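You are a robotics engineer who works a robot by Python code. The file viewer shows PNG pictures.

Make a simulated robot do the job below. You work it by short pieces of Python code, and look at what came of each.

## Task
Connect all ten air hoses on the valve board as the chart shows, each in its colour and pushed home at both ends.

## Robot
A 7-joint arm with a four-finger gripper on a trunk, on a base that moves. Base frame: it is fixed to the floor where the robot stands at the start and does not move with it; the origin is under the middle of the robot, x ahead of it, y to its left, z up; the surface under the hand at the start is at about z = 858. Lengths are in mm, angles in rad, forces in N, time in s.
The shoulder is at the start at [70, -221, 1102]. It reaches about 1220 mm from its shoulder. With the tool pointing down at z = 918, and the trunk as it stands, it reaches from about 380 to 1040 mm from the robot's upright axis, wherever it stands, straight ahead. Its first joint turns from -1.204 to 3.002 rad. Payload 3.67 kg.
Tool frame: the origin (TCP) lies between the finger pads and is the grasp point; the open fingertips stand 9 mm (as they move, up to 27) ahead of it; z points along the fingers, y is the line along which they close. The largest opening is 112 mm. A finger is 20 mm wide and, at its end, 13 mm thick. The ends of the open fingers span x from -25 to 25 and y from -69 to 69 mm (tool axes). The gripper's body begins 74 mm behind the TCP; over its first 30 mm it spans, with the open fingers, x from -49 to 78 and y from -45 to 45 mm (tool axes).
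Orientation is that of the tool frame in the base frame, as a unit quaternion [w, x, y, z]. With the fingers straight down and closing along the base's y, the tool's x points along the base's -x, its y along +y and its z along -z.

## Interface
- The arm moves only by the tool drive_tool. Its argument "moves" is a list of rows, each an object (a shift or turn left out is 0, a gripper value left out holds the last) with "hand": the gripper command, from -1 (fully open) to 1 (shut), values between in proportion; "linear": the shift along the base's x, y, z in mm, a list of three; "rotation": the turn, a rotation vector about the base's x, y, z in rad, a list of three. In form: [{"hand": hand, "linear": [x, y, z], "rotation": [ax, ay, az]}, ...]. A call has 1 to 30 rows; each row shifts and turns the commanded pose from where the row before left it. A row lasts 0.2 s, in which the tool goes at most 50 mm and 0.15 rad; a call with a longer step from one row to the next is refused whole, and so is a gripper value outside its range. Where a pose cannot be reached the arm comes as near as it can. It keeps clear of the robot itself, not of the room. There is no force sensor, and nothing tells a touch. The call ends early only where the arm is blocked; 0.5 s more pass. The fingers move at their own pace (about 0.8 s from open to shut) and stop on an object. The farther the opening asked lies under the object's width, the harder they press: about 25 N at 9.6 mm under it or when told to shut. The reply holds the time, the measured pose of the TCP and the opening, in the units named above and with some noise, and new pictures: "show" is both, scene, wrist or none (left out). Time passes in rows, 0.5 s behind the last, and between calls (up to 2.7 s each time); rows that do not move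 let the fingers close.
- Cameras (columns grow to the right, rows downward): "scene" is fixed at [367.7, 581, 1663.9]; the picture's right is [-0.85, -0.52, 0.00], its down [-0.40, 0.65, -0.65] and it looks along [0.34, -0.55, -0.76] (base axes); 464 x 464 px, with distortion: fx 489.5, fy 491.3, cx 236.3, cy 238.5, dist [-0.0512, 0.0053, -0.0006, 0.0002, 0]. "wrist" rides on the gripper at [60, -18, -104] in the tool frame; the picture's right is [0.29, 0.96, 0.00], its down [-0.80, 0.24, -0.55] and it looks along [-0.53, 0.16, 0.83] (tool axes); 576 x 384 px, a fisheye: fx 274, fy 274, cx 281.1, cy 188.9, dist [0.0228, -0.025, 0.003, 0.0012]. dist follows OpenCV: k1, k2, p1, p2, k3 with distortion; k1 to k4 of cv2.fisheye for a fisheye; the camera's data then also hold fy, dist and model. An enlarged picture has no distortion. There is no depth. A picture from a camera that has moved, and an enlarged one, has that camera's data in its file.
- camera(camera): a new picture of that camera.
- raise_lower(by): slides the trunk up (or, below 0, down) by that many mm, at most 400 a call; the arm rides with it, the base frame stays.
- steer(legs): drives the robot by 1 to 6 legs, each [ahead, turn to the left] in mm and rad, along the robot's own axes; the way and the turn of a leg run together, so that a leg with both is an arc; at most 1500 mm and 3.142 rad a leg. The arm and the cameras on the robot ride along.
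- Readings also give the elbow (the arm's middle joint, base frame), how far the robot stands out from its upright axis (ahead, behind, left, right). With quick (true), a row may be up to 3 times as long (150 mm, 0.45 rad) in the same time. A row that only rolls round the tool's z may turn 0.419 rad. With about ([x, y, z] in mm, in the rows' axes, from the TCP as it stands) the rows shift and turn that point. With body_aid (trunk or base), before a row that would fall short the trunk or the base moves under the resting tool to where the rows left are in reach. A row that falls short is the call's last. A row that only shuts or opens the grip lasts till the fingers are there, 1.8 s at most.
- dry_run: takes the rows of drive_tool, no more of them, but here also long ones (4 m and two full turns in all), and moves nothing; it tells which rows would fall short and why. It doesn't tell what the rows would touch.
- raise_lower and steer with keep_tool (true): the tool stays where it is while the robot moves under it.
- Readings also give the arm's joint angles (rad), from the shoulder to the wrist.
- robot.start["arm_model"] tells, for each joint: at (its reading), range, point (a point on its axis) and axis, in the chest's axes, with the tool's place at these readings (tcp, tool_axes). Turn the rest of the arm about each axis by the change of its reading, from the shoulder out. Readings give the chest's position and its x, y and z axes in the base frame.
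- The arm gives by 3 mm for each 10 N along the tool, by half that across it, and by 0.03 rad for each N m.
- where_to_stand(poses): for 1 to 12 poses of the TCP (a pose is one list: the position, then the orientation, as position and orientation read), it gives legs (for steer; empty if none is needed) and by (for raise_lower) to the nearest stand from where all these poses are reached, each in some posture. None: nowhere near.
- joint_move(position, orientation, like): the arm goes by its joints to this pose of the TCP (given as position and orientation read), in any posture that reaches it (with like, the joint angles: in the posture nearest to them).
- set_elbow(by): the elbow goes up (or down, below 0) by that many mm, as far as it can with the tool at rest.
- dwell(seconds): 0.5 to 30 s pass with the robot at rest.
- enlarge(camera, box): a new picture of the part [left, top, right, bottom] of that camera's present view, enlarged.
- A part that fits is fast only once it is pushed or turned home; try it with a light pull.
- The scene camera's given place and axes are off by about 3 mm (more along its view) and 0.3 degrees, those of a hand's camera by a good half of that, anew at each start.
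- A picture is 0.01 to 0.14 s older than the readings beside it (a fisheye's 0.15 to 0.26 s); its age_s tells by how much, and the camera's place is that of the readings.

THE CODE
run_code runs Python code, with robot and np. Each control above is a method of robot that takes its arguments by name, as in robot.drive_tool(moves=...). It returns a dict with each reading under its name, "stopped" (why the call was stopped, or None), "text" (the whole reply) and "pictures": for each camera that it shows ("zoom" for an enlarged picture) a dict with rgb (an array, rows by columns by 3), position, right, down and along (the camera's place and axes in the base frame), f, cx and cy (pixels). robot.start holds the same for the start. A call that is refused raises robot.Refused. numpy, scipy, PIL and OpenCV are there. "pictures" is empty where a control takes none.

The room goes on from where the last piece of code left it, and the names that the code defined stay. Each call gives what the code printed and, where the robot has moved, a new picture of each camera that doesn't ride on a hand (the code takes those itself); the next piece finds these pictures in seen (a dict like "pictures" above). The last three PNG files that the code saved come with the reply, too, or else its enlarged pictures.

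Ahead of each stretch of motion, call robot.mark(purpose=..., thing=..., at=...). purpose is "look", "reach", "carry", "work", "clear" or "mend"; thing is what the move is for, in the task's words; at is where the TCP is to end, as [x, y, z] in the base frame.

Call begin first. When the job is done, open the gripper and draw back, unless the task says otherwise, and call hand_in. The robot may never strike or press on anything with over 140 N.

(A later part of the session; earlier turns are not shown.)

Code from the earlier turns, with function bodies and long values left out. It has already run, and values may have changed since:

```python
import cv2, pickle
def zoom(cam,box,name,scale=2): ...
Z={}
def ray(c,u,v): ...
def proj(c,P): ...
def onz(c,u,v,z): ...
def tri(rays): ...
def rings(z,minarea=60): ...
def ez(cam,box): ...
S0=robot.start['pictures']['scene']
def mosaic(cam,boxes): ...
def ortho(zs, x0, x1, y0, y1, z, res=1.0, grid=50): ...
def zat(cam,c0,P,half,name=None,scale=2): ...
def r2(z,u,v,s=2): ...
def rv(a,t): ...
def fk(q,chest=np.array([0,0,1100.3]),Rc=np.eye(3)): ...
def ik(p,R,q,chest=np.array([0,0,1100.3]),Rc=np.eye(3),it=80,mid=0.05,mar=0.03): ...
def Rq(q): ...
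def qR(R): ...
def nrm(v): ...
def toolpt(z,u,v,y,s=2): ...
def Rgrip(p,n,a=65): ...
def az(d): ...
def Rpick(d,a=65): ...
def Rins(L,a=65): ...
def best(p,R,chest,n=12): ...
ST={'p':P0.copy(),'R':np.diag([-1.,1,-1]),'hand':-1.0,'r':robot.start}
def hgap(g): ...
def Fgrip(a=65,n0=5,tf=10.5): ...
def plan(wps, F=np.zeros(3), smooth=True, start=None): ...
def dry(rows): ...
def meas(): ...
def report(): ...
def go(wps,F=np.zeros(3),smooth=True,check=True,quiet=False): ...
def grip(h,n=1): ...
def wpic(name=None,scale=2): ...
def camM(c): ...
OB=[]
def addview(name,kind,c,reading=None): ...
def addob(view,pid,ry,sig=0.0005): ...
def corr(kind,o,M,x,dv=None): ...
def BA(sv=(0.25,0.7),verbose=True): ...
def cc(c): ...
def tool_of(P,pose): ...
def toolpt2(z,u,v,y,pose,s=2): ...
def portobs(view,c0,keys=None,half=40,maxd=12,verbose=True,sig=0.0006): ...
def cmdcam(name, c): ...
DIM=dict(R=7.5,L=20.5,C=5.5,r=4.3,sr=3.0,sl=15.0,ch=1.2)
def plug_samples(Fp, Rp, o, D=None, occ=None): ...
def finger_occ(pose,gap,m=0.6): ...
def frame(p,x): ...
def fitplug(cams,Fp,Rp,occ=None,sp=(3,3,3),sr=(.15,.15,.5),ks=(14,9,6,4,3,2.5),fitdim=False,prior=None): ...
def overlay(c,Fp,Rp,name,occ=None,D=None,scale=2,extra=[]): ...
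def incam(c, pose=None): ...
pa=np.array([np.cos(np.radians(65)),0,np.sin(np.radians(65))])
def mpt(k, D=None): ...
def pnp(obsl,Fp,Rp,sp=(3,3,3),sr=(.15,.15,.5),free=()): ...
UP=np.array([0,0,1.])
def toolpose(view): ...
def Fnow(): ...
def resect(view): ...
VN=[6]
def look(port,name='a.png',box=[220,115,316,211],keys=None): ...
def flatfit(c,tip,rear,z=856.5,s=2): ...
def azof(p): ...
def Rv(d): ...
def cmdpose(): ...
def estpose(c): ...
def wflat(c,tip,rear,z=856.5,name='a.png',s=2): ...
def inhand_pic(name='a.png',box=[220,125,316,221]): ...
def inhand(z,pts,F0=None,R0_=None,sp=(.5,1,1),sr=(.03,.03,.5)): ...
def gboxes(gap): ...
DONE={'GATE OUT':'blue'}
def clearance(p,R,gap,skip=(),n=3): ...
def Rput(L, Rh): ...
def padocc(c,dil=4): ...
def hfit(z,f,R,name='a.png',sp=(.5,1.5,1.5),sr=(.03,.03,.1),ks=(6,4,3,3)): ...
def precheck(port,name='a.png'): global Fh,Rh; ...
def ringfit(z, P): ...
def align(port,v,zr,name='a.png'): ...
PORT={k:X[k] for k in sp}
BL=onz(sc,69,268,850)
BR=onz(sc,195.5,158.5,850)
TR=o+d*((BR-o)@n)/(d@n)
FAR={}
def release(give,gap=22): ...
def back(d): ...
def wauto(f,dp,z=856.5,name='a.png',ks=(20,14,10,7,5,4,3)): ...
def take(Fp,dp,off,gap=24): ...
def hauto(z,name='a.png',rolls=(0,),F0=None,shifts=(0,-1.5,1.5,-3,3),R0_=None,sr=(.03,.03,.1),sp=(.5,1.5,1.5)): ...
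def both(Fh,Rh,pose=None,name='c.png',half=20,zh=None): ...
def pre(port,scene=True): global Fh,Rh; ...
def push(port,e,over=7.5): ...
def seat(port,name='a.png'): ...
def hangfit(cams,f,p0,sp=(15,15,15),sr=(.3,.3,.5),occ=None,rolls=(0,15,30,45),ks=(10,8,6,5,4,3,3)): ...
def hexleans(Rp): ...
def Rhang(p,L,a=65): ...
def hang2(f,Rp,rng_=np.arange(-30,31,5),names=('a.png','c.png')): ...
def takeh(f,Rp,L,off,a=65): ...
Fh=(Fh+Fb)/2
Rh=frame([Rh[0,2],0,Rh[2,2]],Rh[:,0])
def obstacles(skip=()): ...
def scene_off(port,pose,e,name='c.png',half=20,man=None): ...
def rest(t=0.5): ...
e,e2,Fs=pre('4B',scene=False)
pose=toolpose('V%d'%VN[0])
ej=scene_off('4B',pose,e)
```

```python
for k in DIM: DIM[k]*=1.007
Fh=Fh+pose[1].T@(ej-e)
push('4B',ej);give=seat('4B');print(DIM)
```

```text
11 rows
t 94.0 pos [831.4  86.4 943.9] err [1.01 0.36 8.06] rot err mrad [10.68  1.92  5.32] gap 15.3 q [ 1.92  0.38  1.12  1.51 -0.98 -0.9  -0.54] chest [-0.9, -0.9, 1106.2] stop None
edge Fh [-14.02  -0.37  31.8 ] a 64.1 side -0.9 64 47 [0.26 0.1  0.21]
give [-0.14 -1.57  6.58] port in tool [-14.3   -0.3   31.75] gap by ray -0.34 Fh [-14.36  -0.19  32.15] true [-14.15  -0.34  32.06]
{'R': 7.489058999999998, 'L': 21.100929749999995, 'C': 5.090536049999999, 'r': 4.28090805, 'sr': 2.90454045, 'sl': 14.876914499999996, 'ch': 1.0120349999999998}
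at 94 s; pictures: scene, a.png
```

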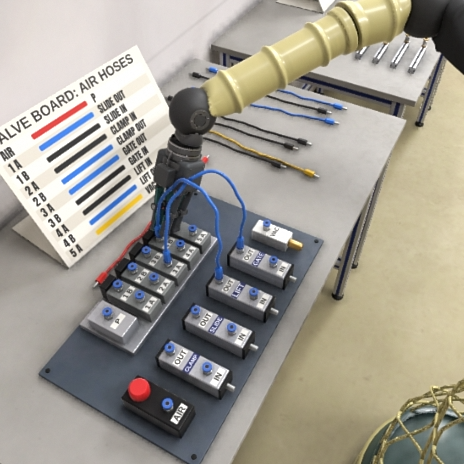

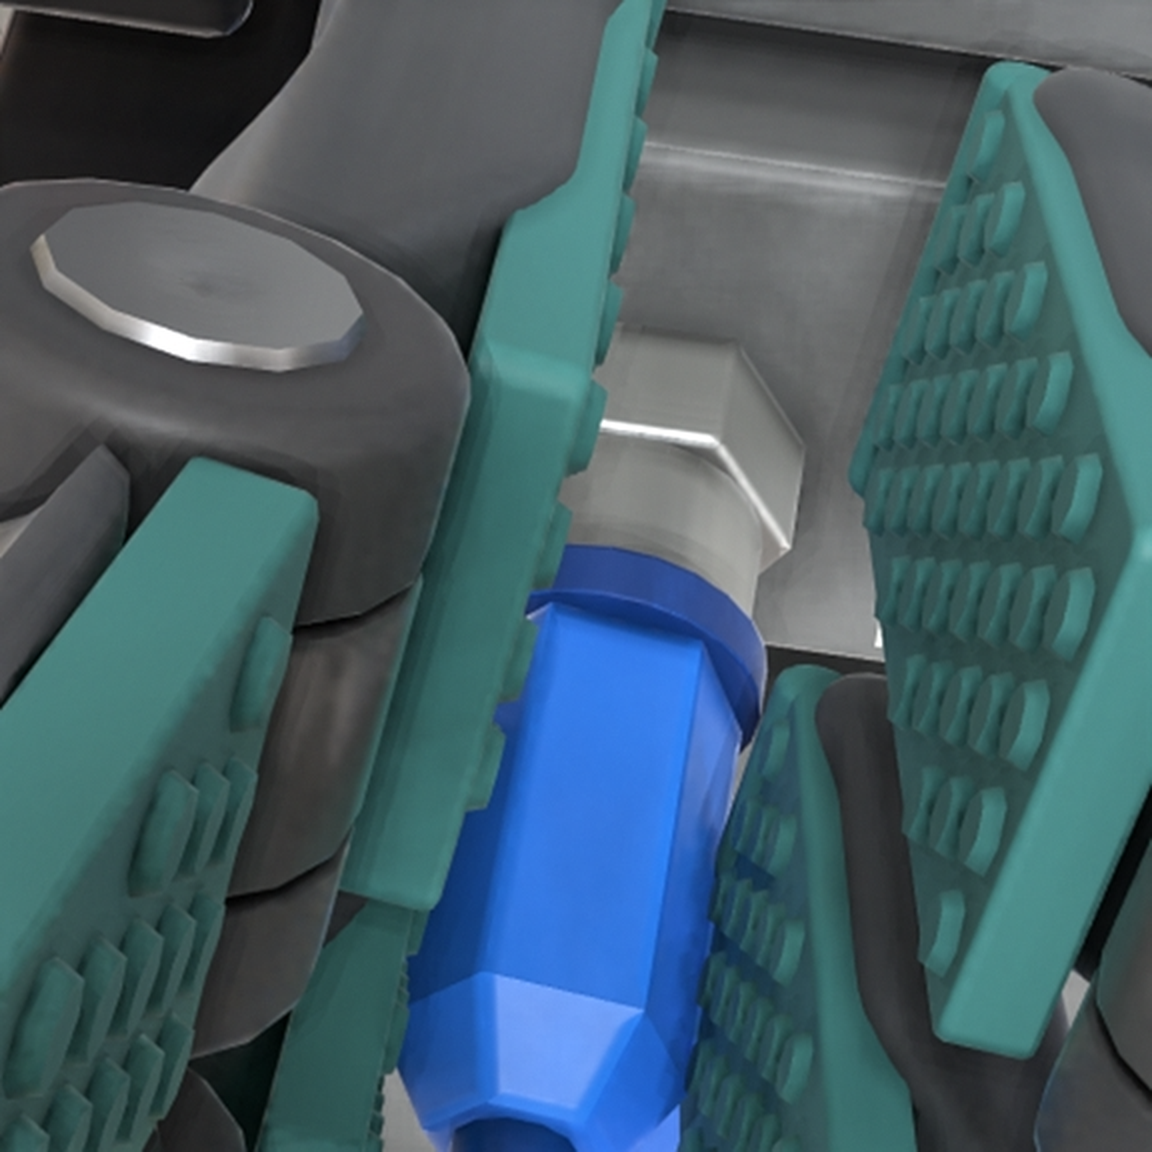

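```python
DONE['4B']='blue';DIM.update(R=7.49,sl=14.9)
TL=TR+(BL-BR)
CH=np.array([BL+(BR-BL)*a+(TR-BR)*b for a in np.linspace(0,1,43) for b in np.linspace(0,1,31)])
EDGE=np.array([[515.5-0.064*y_+dx,y_,z_] for y_ in range(-600,560,8) for dx,z_ in((0,850),(0,835),(0,820))])
WALL=np.array([[1197-0.06*y_,y_,z_] for y_ in range(-640,0,15) for z_ in range(850,1200,15)])
def pathcheck(wps,F,skip=(),last=0):
    rows,Ps,Qs,Hs=plan(wps,F);nm,O=obstacles(skip);nm=nm+['chart']*len(CH)+['edge']*len(EDGE)+['wall']*len(WALL);O=np.vstack([O,CH,EDGE,WALL]);res={}
    for i in range(1,len(Ps)-last):
        gap=max(15,56*(1-Hs[i]));near=np.where(np.linalg.norm(O-Ps[i]+Qs[i][:,2]*110,axis=1)<260)[0]
        if not len(near): continue
        Q=(O[near]-Ps[i])@Qs[i]
        for b,lo,hi in gboxes(gap):
            d=np.linalg.norm(np.maximum(0,np.maximum(lo-Q,Q-hi)),axis=1);j=d.argmin();k=nm[near[j]]
            if d[j]<res.get(k,(40,))[0]: res[k]=(round(float(d[j]),1),b,i)
    print(len(rows),'rows;',sorted(res.items(),key=lambda t:t[1][0])[:6],';',dry(rows))
def still(p): return (np.array(p,float)+[0,0,1e-3],None,None,.0005)
def topick(key,via):
    f,dp=FAR[key];f=np.r_[f[:2],856.]
    return via+[(f+[-55,0,110],Rpick(dp,55)),(f+[-5,0,15],Rpick(dp),None,35),still(f+[-5,0,15])]
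f,dp=FAR['black360']
robot.mark(purpose='clear',thing='blue hose at 4B',at=(ST['p']-ST['R'][:,2]*50).tolist())
release(7.5,22)
wps=topick('black360',[(back(40),None,None,22),([850,20,1010],Rins(-75,80),hgap(25)),([930,-230,1030],Rins(-25,115))])
pathcheck(wps,Fh,['4B'])
```

```text
t 95.3 pos [830.6  86.9 942.5] err [0.21 0.86 0.66] rot err mrad [ 0.27 -3.96  2.34] gap 21.7 q [ 1.92  0.38  1.13  1.51 -0.99 -0.9  -0.53] chest [0.4, -0.5, 1106.9] stop None
28 rows; [('solenoid', (3.2, 'tip', 1)), ('5A', (11.3, 'tip', 1)), ('4A', (17.0, 'tip', 1))] ; every row is in reach
at 95 s; pictures: scene
```

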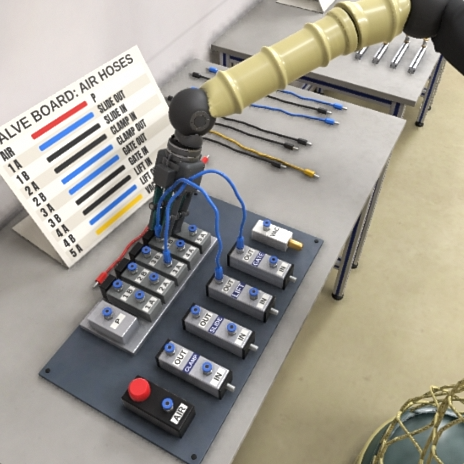

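```python
F=np.array([-16.4,-0.3,32.6]);Fh=F.copy()
wps=topick('black360',[(back(40),None,None,22),([850,20,1010],Rins(-75,80),hgap(25)),([930,-230,1030],Rins(-25,115))])
robot.mark(purpose='reach',thing='black hose, far plug',at=(f-Rpick(dp)@F).tolist())
go(wps,F)
def wfree(f,dp,z=856.,name='a.png'):
    Fp,dp,off=wauto(f,dp,z,name)
    c=wpic();pose=estpose(c);zz=incam(zat('wrist',incam(c,pose),Fp-az(dp)*5,48),pose)
    f2,R2,info=fitplug([zz],Fp,frame(az(dp),np.cross(UP,az(dp))),padocc(zz),sp=(3,3,3),sr=(.003,.1,.02),ks=(7,5,4,3,3));print('free depth',f2,info['inl'])
    return Fp,dp,off,f2
Fp,dp,off,f2=wfree(f,dp)
```

```text
28 rows
t 101.2 pos [1139.6 -357.8  900.5] err [ 0.63 -0.79  0.86] rot err mrad [-2.9   4.47  4.95] gap 24.7 q [ 1.66  0.66  1.14  1.11 -2.45 -0.35 -1.9 ] chest [0.7, -1.0, 1106.8] stop None
F [1166.12 -356.62  856.  ] vs [-0.42 -1.   -0.49] az 2.8386919003629028 91 77 in tool [-28.36   0.2   43.  ] pose off [ 0.33 -0.72  0.32]
free depth [1167.21 -356.66  854.52] 70
at 101 s; pictures: scene, b.png, a.png
```

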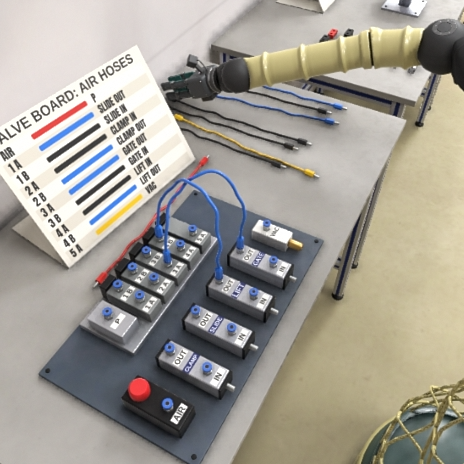

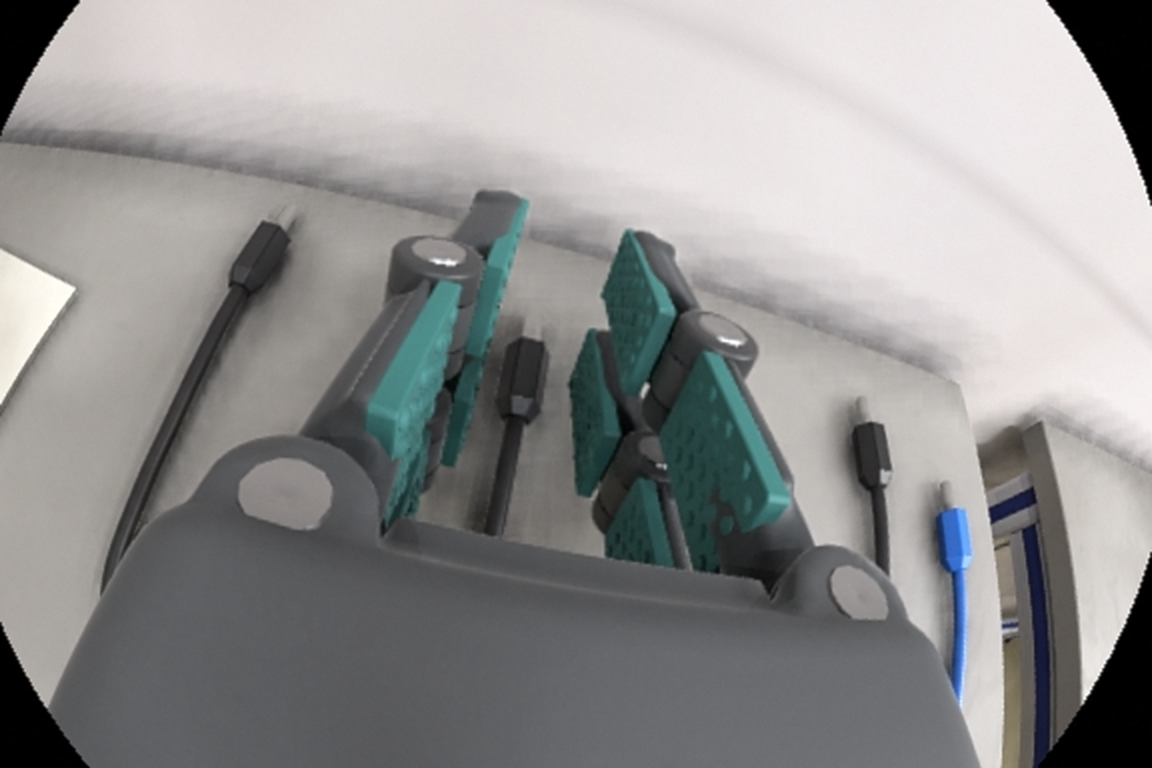

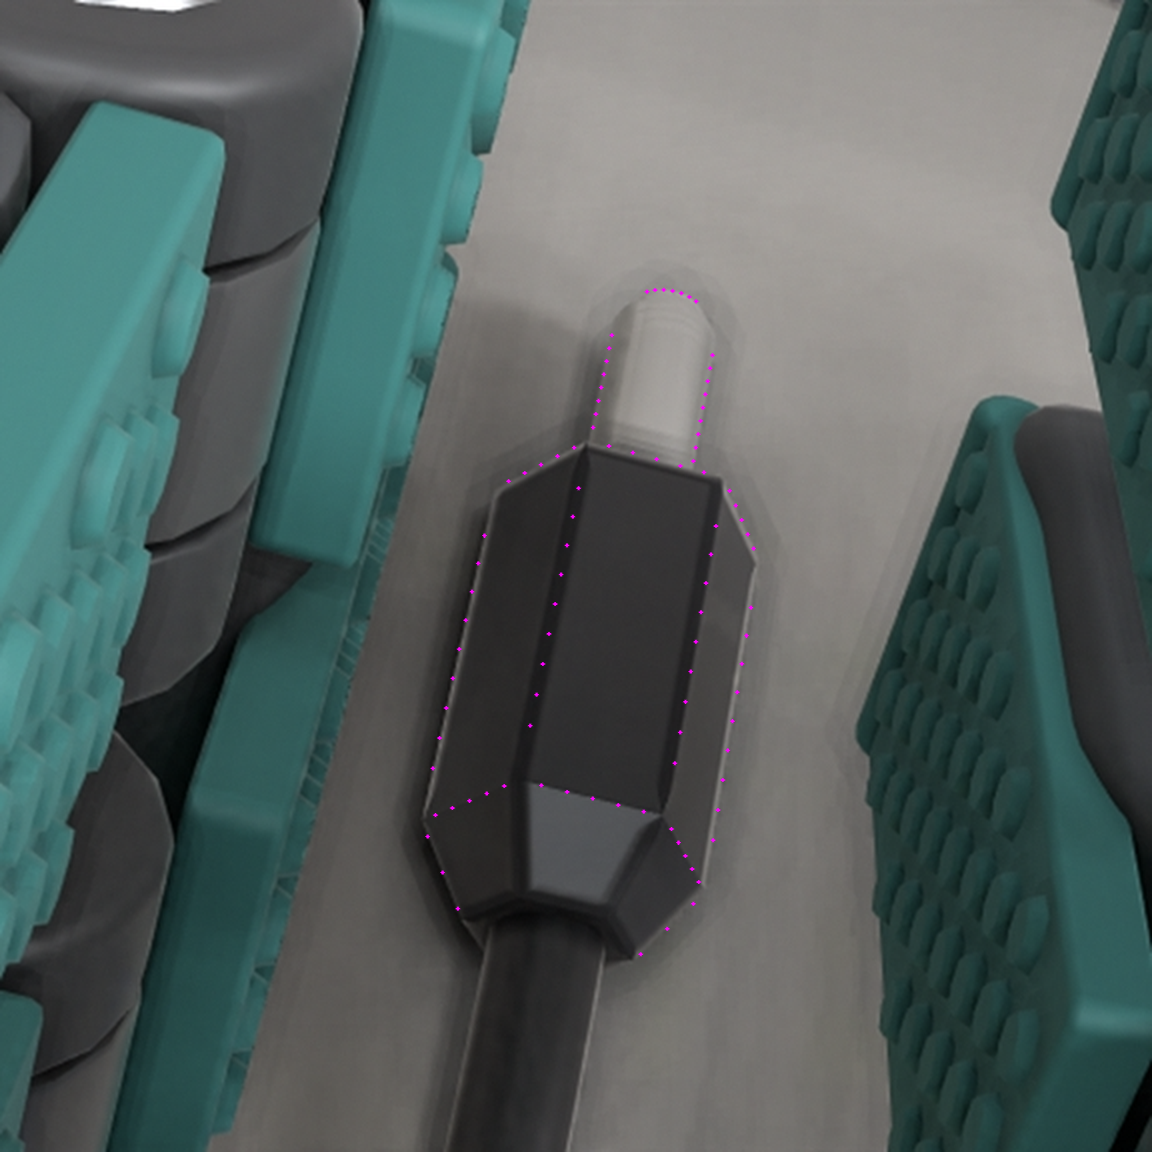

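```python
zh=take((Fp+f2)/2,dp,off);Fh,Rh=hauto(zh)
def tocyl(port,L,yv=None):
    P=PORT[port];R=Rput(L,Rh);f=Fnow();d0=azof(ST['R']@pa)
    xe=515.5-0.064*P[1]
    return [(f+[-8,0,50],Rpick(d0,60),None,30),([f[0]-150,f[1]+10,1100],Rins(3,100)),([790,max(f[1]+50,-320),1185],Rins(0,72)),([590,-110,1175],Rput(8,Rh)),([xe+55,P[1]-25,1080],Rput(20,Rh)),([min(P[0],xe+85),P[1]-3,1000],Rput(max(20,L-12) if L>0 else L,Rh)),(P+[-3,0,48],R,None,35),(P+UP*23,None,None,15),still(P+UP*23)]
Fh=F*.5+Fh*.5;Rh=frame(pa,Rh[:,0])
wps=tocyl('LIFT IN',55);pathcheck(wps,Fh,['LIFT IN'])
pathcheck(wps[:-2]+[(PORT['LIFT IN']-UP*8,None)],Fh,['LIFT IN'])
```

```text
5 rows
t 102.5 pos [1144.7 -356.8  884.1] err [0.94 0.54 0.51] rot err mrad [-2.86  2.78  3.22] gap 24.7 q [ 1.64  0.65  1.14  1.08 -2.47 -0.34 -1.88] chest [0.6, -0.9, 1106.8] stop None
t 103.0 pos [1143.7 -357.5  885.3] err [-0.06 -0.16  1.71] rot err mrad [-1.17  2.82  4.29] gap 15.1 q [ 1.64  0.65  1.14  1.08 -2.47 -0.34 -1.88] chest [0.7, -1.0, 1106.8] stop None
edge Fh [-18.18   0.18  36.68] a 63.0 side -1.0 66 57 [0.09 0.38 0.29]
39 rows; [('LIFT OUT plug', (30.0, 'tip', 39)), ('SLIDE IN', (34.5, 'tip', 37))] ; every row is in reach
37 rows; [('LIFT OUT plug', (21.1, 'knuckle', 37)), ('SLIDE IN', (22.6, 'knuckle', 37)), ('LIFT OUT', (28.3, 'tip', 37))] ; every row is in reach
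at 103 s; pictures: scene, a.png
```

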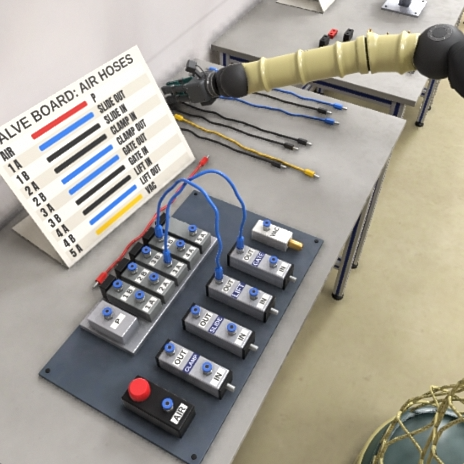

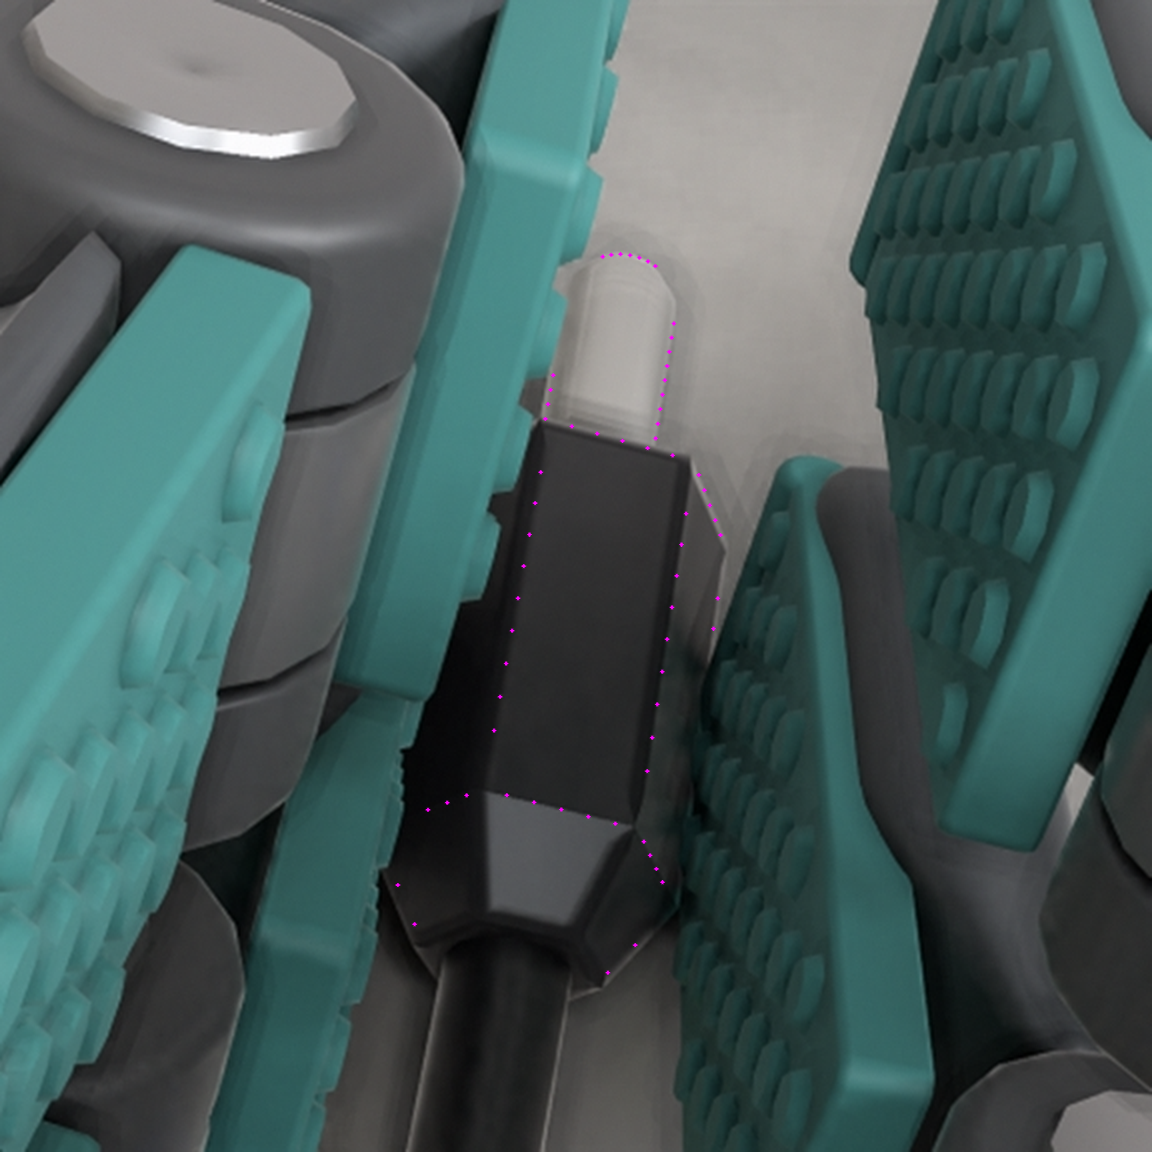

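```python
robot.mark(purpose='carry',thing='black hose to LIFT IN',at=(PORT['LIFT IN']-wps[-3][1]@Fh).tolist())
go(wps,Fh)
def pre2(port):
    global Fh,Rh
    VN[0]+=1;v='V%d'%VN[0];c=wpic();addview(v,'w',c,meas());portobs(v,c,keys=[k for k in PORT if k!=port and k not in DONE],half=48,verbose=False)
    print(v,[o[1] for o in OB if o[0]==v])
    p,R=resect(v);zr=ez('wrist',[220,112,316,208]);z=incam(zr)
    f,R_=hfit(z,Fh,Rh,None,ks=(10,7,5,4,3));o=z['position'];d=nrm(f-o);print('wrist depth vs prior',round(float((f-Fh)@d),1))
    Fh=o+d*(((Fh+f)/2-o)@d);Rh=frame(Rh[:,2],R_[:,0])
    e,pose=align(port,v,zr);print('off cmd',pose[0]-ST['p'])
    ej=scene_off(port,pose,e);return e,ej,pose
e,ej,pose=pre2('LIFT IN')
Z['c']=zoom('scene',[140,150,400,410],'b.png')
```

```text
39 rows
t 111.5 pos [622.6 151.  959.9] err [-0.34 -0.14  0.54] rot err mrad [-2.04  3.86  0.85] gap 15.1 q [ 1.99  0.04  1.18  1.58 -0.95 -1.63 -2.76] chest [1.6, 0.3, 1106.5] stop None
V21 ['4A', '5A', 'SLIDE IN']
edge Fh [-16.82   0.03  34.33] a 61.9 side -0.1 52 41 [0.07 0.31 0.24]
wrist depth vs prior -0.5
ring [-1.07  1.65] 40 [ 0.26 -0.33]
tip-port [0.75 0.53 7.53]
off cmd [ 0.47  0.38 -0.77]
scene shift px [-12.  -2.] score 11.7 vs 4.6 n 27 ring [2.59 1.14] 37 joint e [1.36 1.61 8.62] scene resid [-0.1   0.04 -0.06]
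at 115 s; pictures: scene, a.png, c.png, b.png
```

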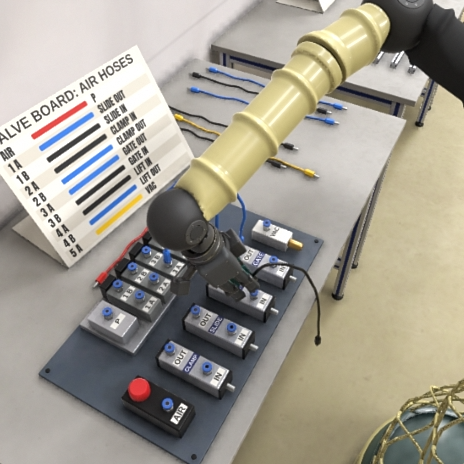

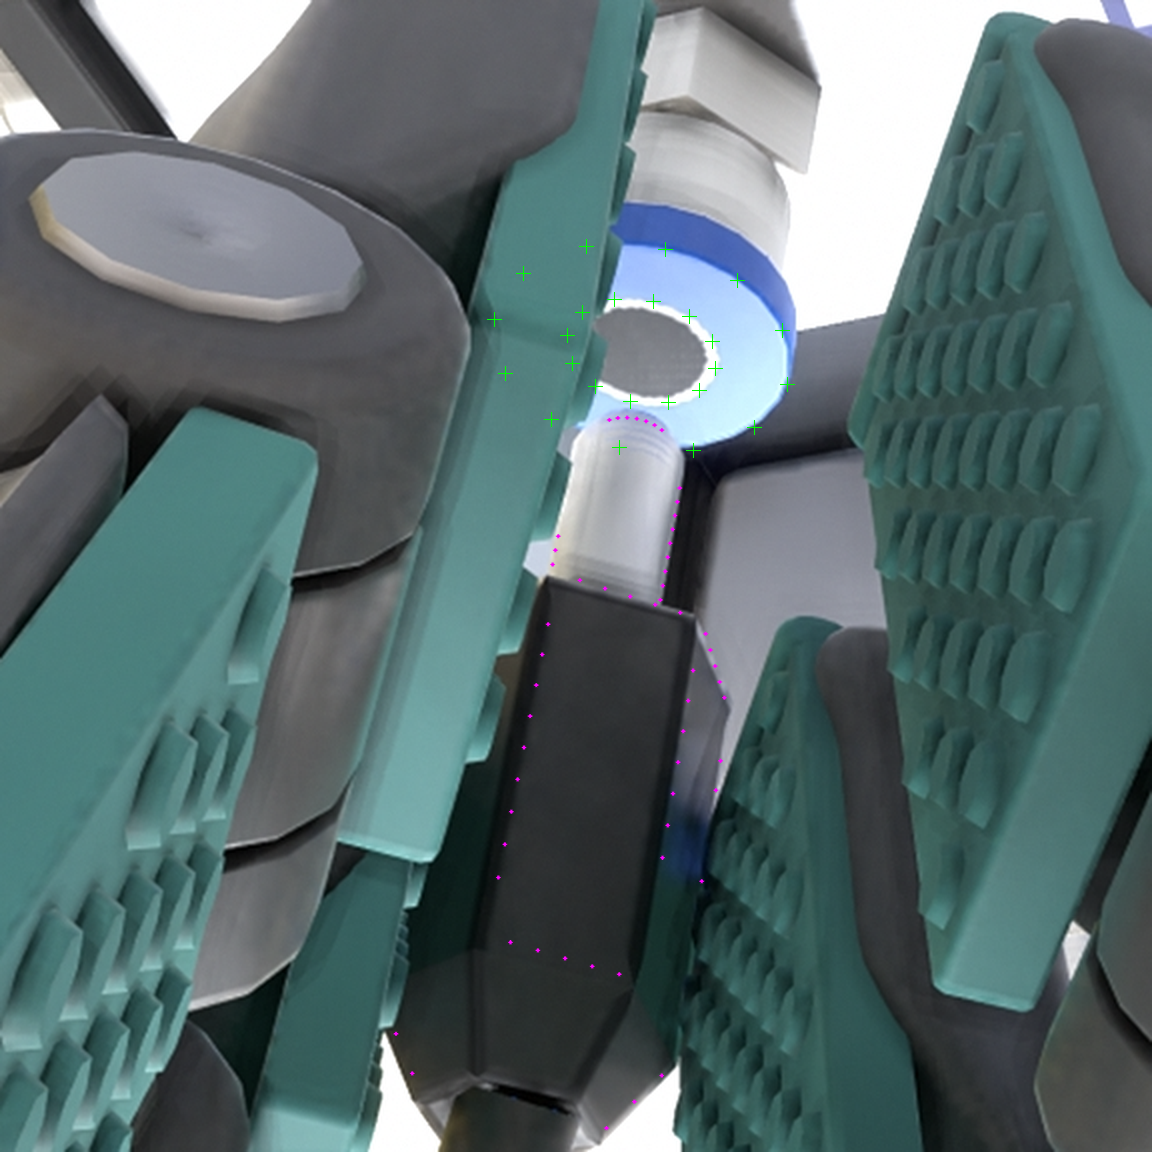

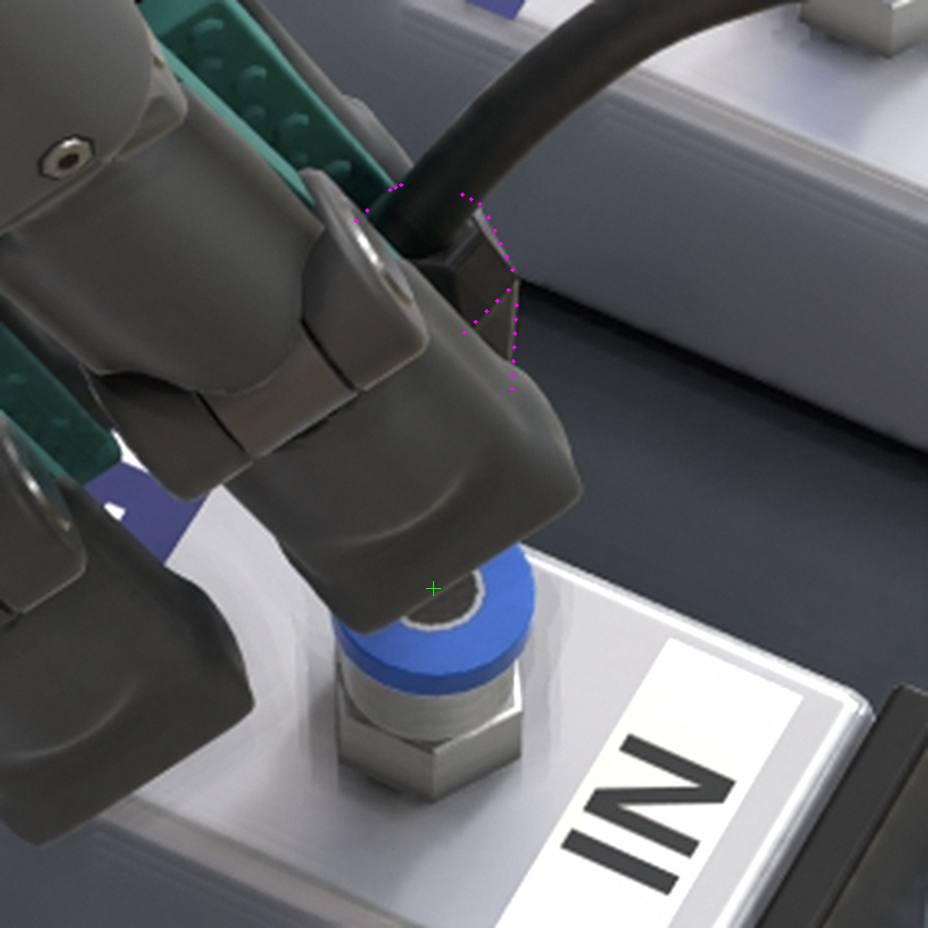

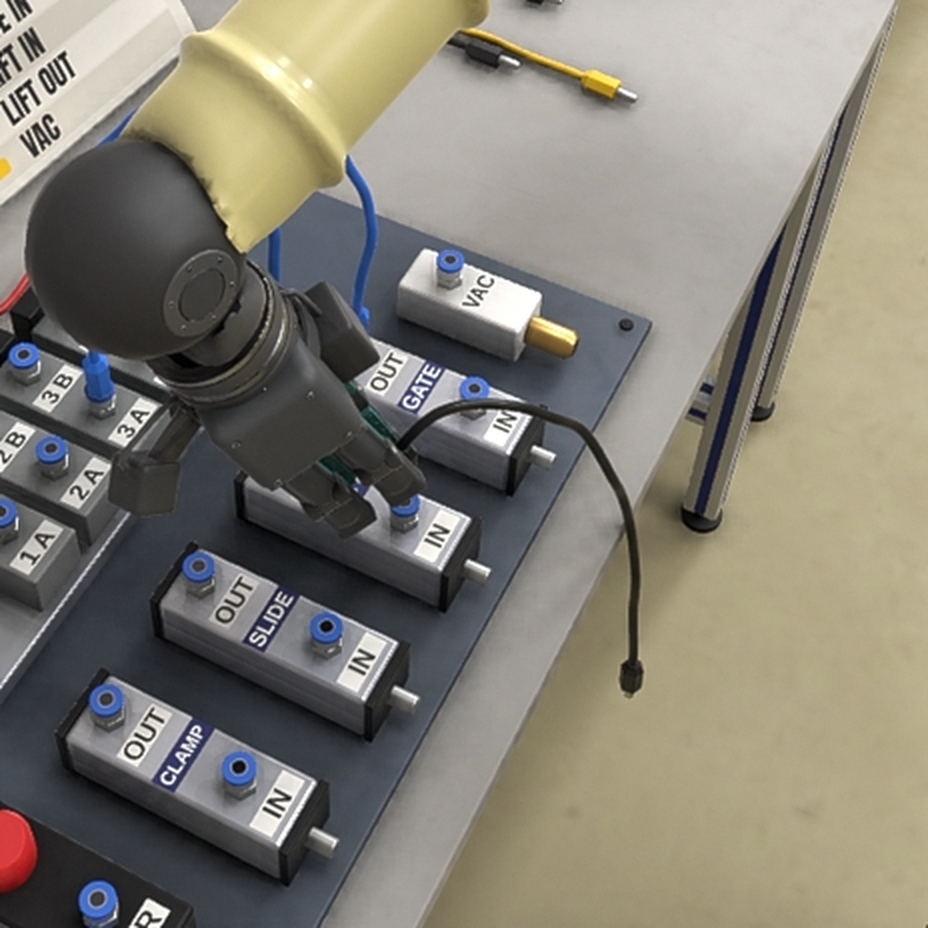

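```python
Fh=Fh+pose[1].T@(ej-e)
push('LIFT IN',ej);give=seat('LIFT IN')
Z['f']=zat('scene',S0,[485,40,660],39,'c.png')
```

```text
11 rows
t 116.9 pos [622.2 149.7 934.7] err [0.62 0.17 6.17] rot err mrad [-12.84  11.92   1.7 ] gap 15.1 q [ 1.97  0.04  1.15  1.57 -0.96 -1.62 -2.76] chest [-1.4, -0.2, 1106.8] stop None
edge Fh [-16.33  -0.17  33.76] a 63.5 side -0.3 65 41 [0.11 0.46 0.38]
give [0.7  0.31 5.84] port in tool [-16.26  -0.23  32.53] gap by ray -0.65 Fh [-16.28  -0.06  33.03] true [-15.98  -0.24  33.11]
at 117 s; pictures: scene, a.png, c.png
```

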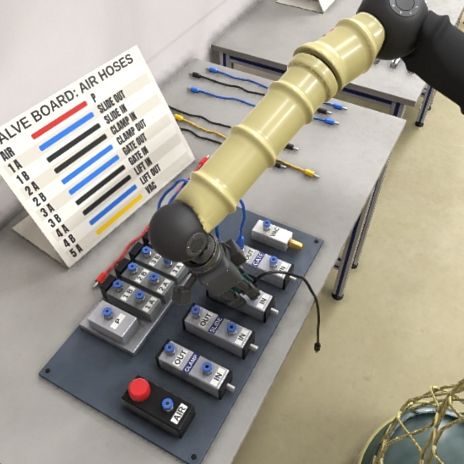

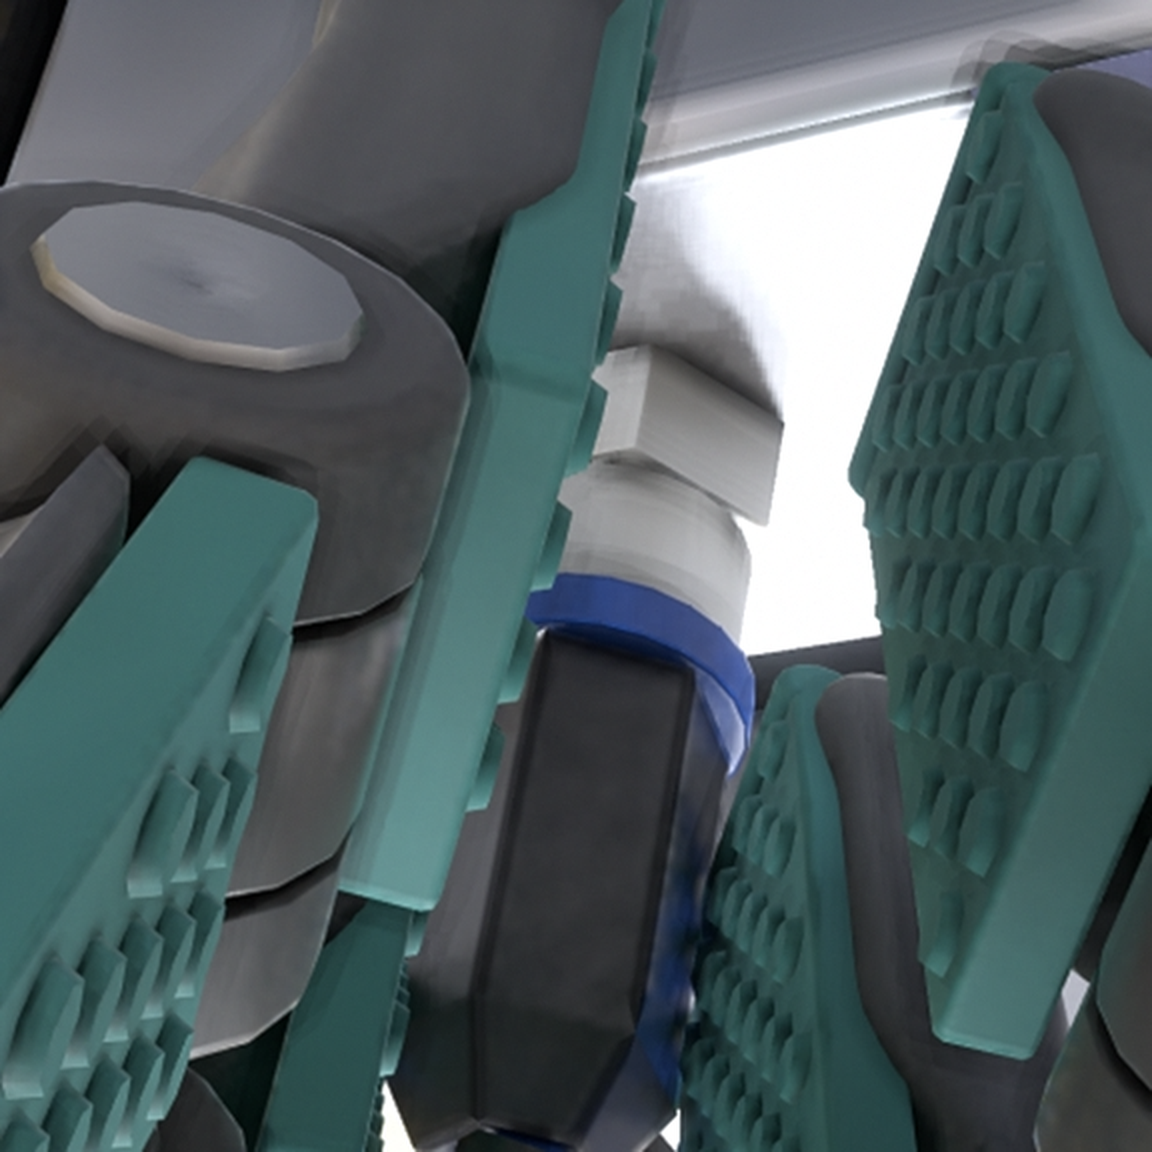

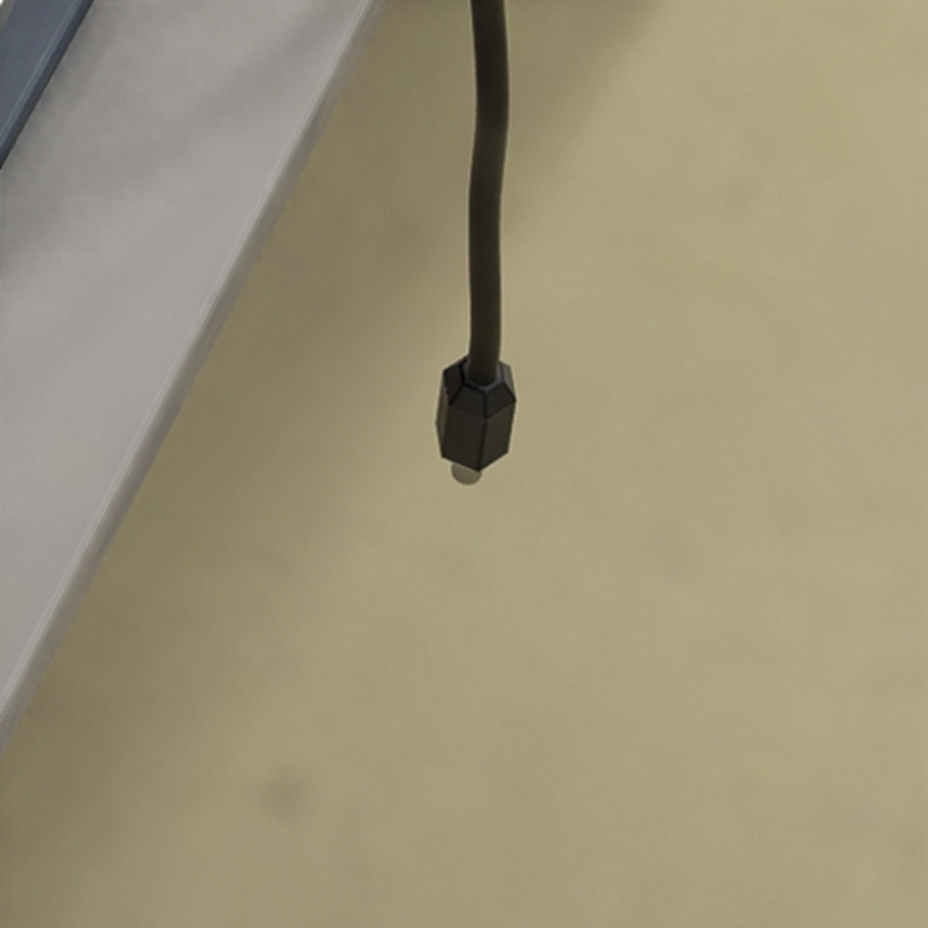

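```python
DONE['LIFT IN']='black'
def hang1(zf,uv,z0=670,p0=(0,0,-1)):
    zf=cc(zf);o,d=r2(zf,*uv);q=o+d*(z0-o[2])/d[2]
    f,R_=hangfit([zf],q,nrm(p0));f,R_,info=fitplug([zf],f,R_,None,sp=(20,20,20),sr=(.3,.3,.5),ks=(5,4,3,3));print(f,R_[:,2],info['inl'],hexleans(R_));overlay(zf,f,R_,'c.png');return f,R_
fh_,Rh_=hang1(Z['f'],(472,445))
def pickL(Rp,pref=200,tol=24):
    v=min([l for l,k in hexleans(Rp) if k=='v'],key=lambda l:abs(l-pref))
    return v if abs(v-pref)<=tol else min([l for l,k in hexleans(Rp) if k=='f'],key=lambda l:abs(l-pref))
Lh=pickL(Rh_,205,31);print(Lh)
def tohang(port,f,Rp,Lh,L0):
    P=PORT[port];Rg=Rhang(Rp[:,2],Lh);prep=f+az(Lh)*36+UP*20;L1=Lh-360
    return [(back(40),None,None,25),([P[0]-5,P[1]+50,1030],Rins(L0-25,80),hgap(30)),([min(P[0]-90,540),P[1]+5,1040],Rins(L0+(L1-L0)*.47,90)),([f[0]-65,f[1]+15,920],Rins(L0+(L1-L0)*.8,85),hgap(38)),(prep,Rg,None,42),still(prep)]
robot.mark(purpose='clear',thing='black hose at LIFT IN',at=(ST['p']-ST['R'][:,2]*50).tolist())
release(6.2,23)
FH=np.array([-14.0,-0.3,34.2]);Fh=FH.copy()
wps=tohang('LIFT IN',fh_,Rh_,Lh,55);pathcheck(wps,FH,['LIFT IN'])
```

```text
F [486.31  28.05 647.75] axis [-0.05 -0.03 -1.  ] 92 87 [1.69 2.64 5.69]
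[487.28  23.64 639.51] [-0.05 -0.02 -1.  ] 88 [(1, 'f'), (31, 'v'), (61, 'f'), (91, 'v'), (121, 'f'), (151, 'v'), (181, 'f'), (211, 'v'), (241, 'f'), (271, 'v'), (301, 'f'), (331, 'v')]
211
t 118.0 pos [623.9 150.7 932.9] err [ 2.32  1.17 -0.33] rot err mrad [ 4.33  0.08 -0.22] gap 22.6 q [ 1.97  0.04  1.15  1.58 -0.97 -1.59 -2.76] chest [0.7, 0.2, 1107.3] stop None
35 rows; [('LIFT OUT plug', (19.6, 'knuckle', 1)), ('LIFT OUT', (25.2, 'tip', 1)), ('SLIDE IN', (25.5, 'tip', 2)), ('edge', (40.0, 'body', 30))] ; would fall short: row 15 (row 15: joint 4 at its end (1 is at the shoulder); short by 67.0 mm and 0.192 rad; another posture of the arm reaches the last pose; with body_aid the robot looks for a place from which the rows are in reach)
at 118 s; pictures: scene, c.png
```

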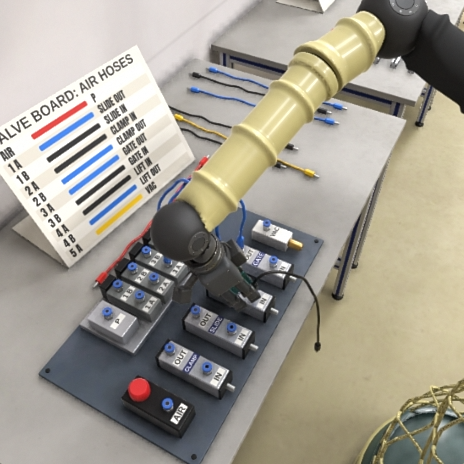

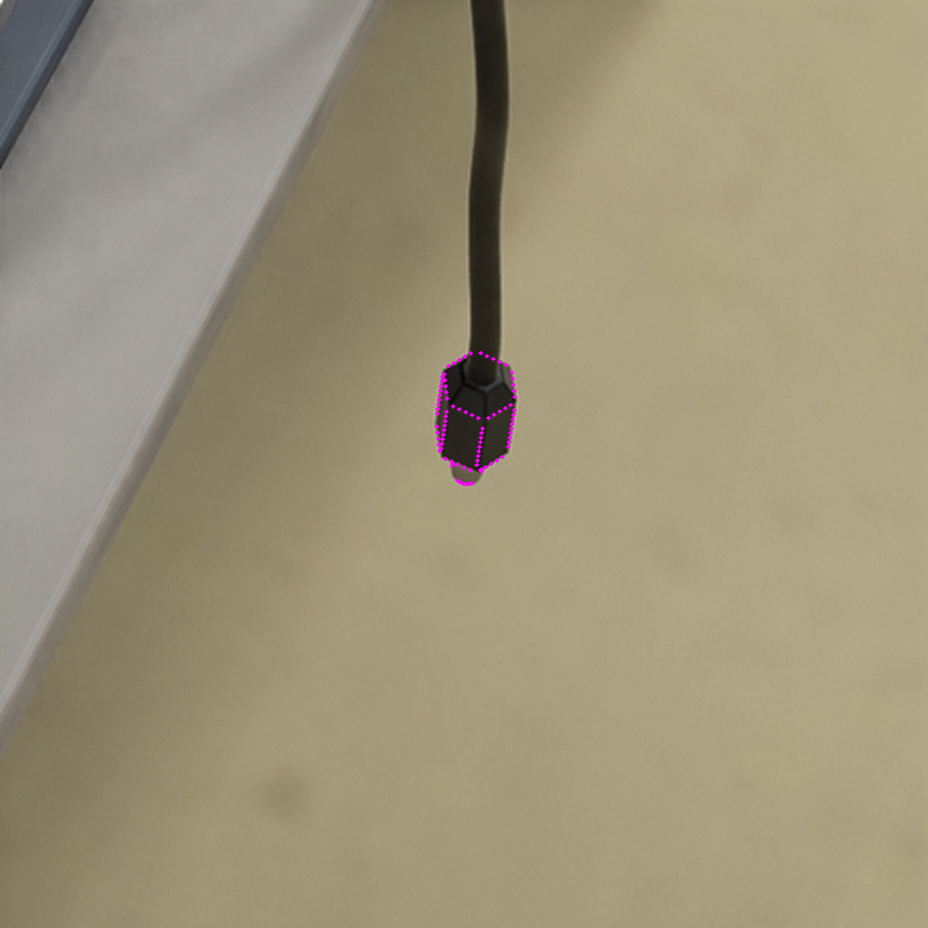

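```python
def tohang(port,f,Rp,Lh,L0):
    P=PORT[port];Rg=Rhang(Rp[:,2],Lh);prep=f+az(Lh)*34+UP*18;L1=Lh-360;yv=max(f[1]+20,85)
    return [(back(40),None,None,25),([P[0]-10,P[1]+50,1025],Rins(L0-25,80),hgap(30)),([min(P[0]-110,520),max(P[1]+5,yv),1030],Rins(L0+(L1-L0)*.42,90)),([f[0]-72,yv,915],Rins(L0+(L1-L0)*.68,92),hgap(38)),([f[0]-68,(yv+f[1])/2,f[2]+120],Rins(L0+(L1-L0)*.9,84)),(prep,Rg,None,42),still(prep)]
wps=tohang('LIFT IN',fh_,Rh_,Lh,55);pathcheck(wps,FH,['LIFT IN'])
robot.mark(purpose='reach',thing='hanging end of the black hose',at=(fh_-Rhang(Rh_[:,2],Lh)@FH).tolist())
go(wps,FH)
fh_,Rh_,off=hang2(fh_,Rh_)
```

```text
35 rows; [('LIFT OUT plug', (19.6, 'knuckle', 1)), ('LIFT OUT', (25.2, 'tip', 1)), ('SLIDE IN', (25.5, 'tip', 2))] ; every row is in reach
35 rows
t 127.3 pos [437.4  -6.9 684.1] err [1.45 0.07 0.1 ] rot err mrad [ 0.5  -0.23  2.06] gap 38.1 q [ 1.86  0.26  0.65  2.46 -2.58 -0.95  2.03] chest [0.2, 0.2, 1106.9] stop None
F [484.75  29.95 650.68] axis [-0.04 -0.03 -1.  ] ray miss [0.84 0.84] wrist only depth diff 6.3 182 126 [(8, 'f'), (38, 'v'), (68, 'f'), (98, 'v'), (128, 'f'), (158, 'v'), (188, 'f'), (218, 'v'), (248, 'f'), (278, 'v'), (308, 'f'), (338, 'v')]
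at 127 s; pictures: scene, a.png, c.png
```

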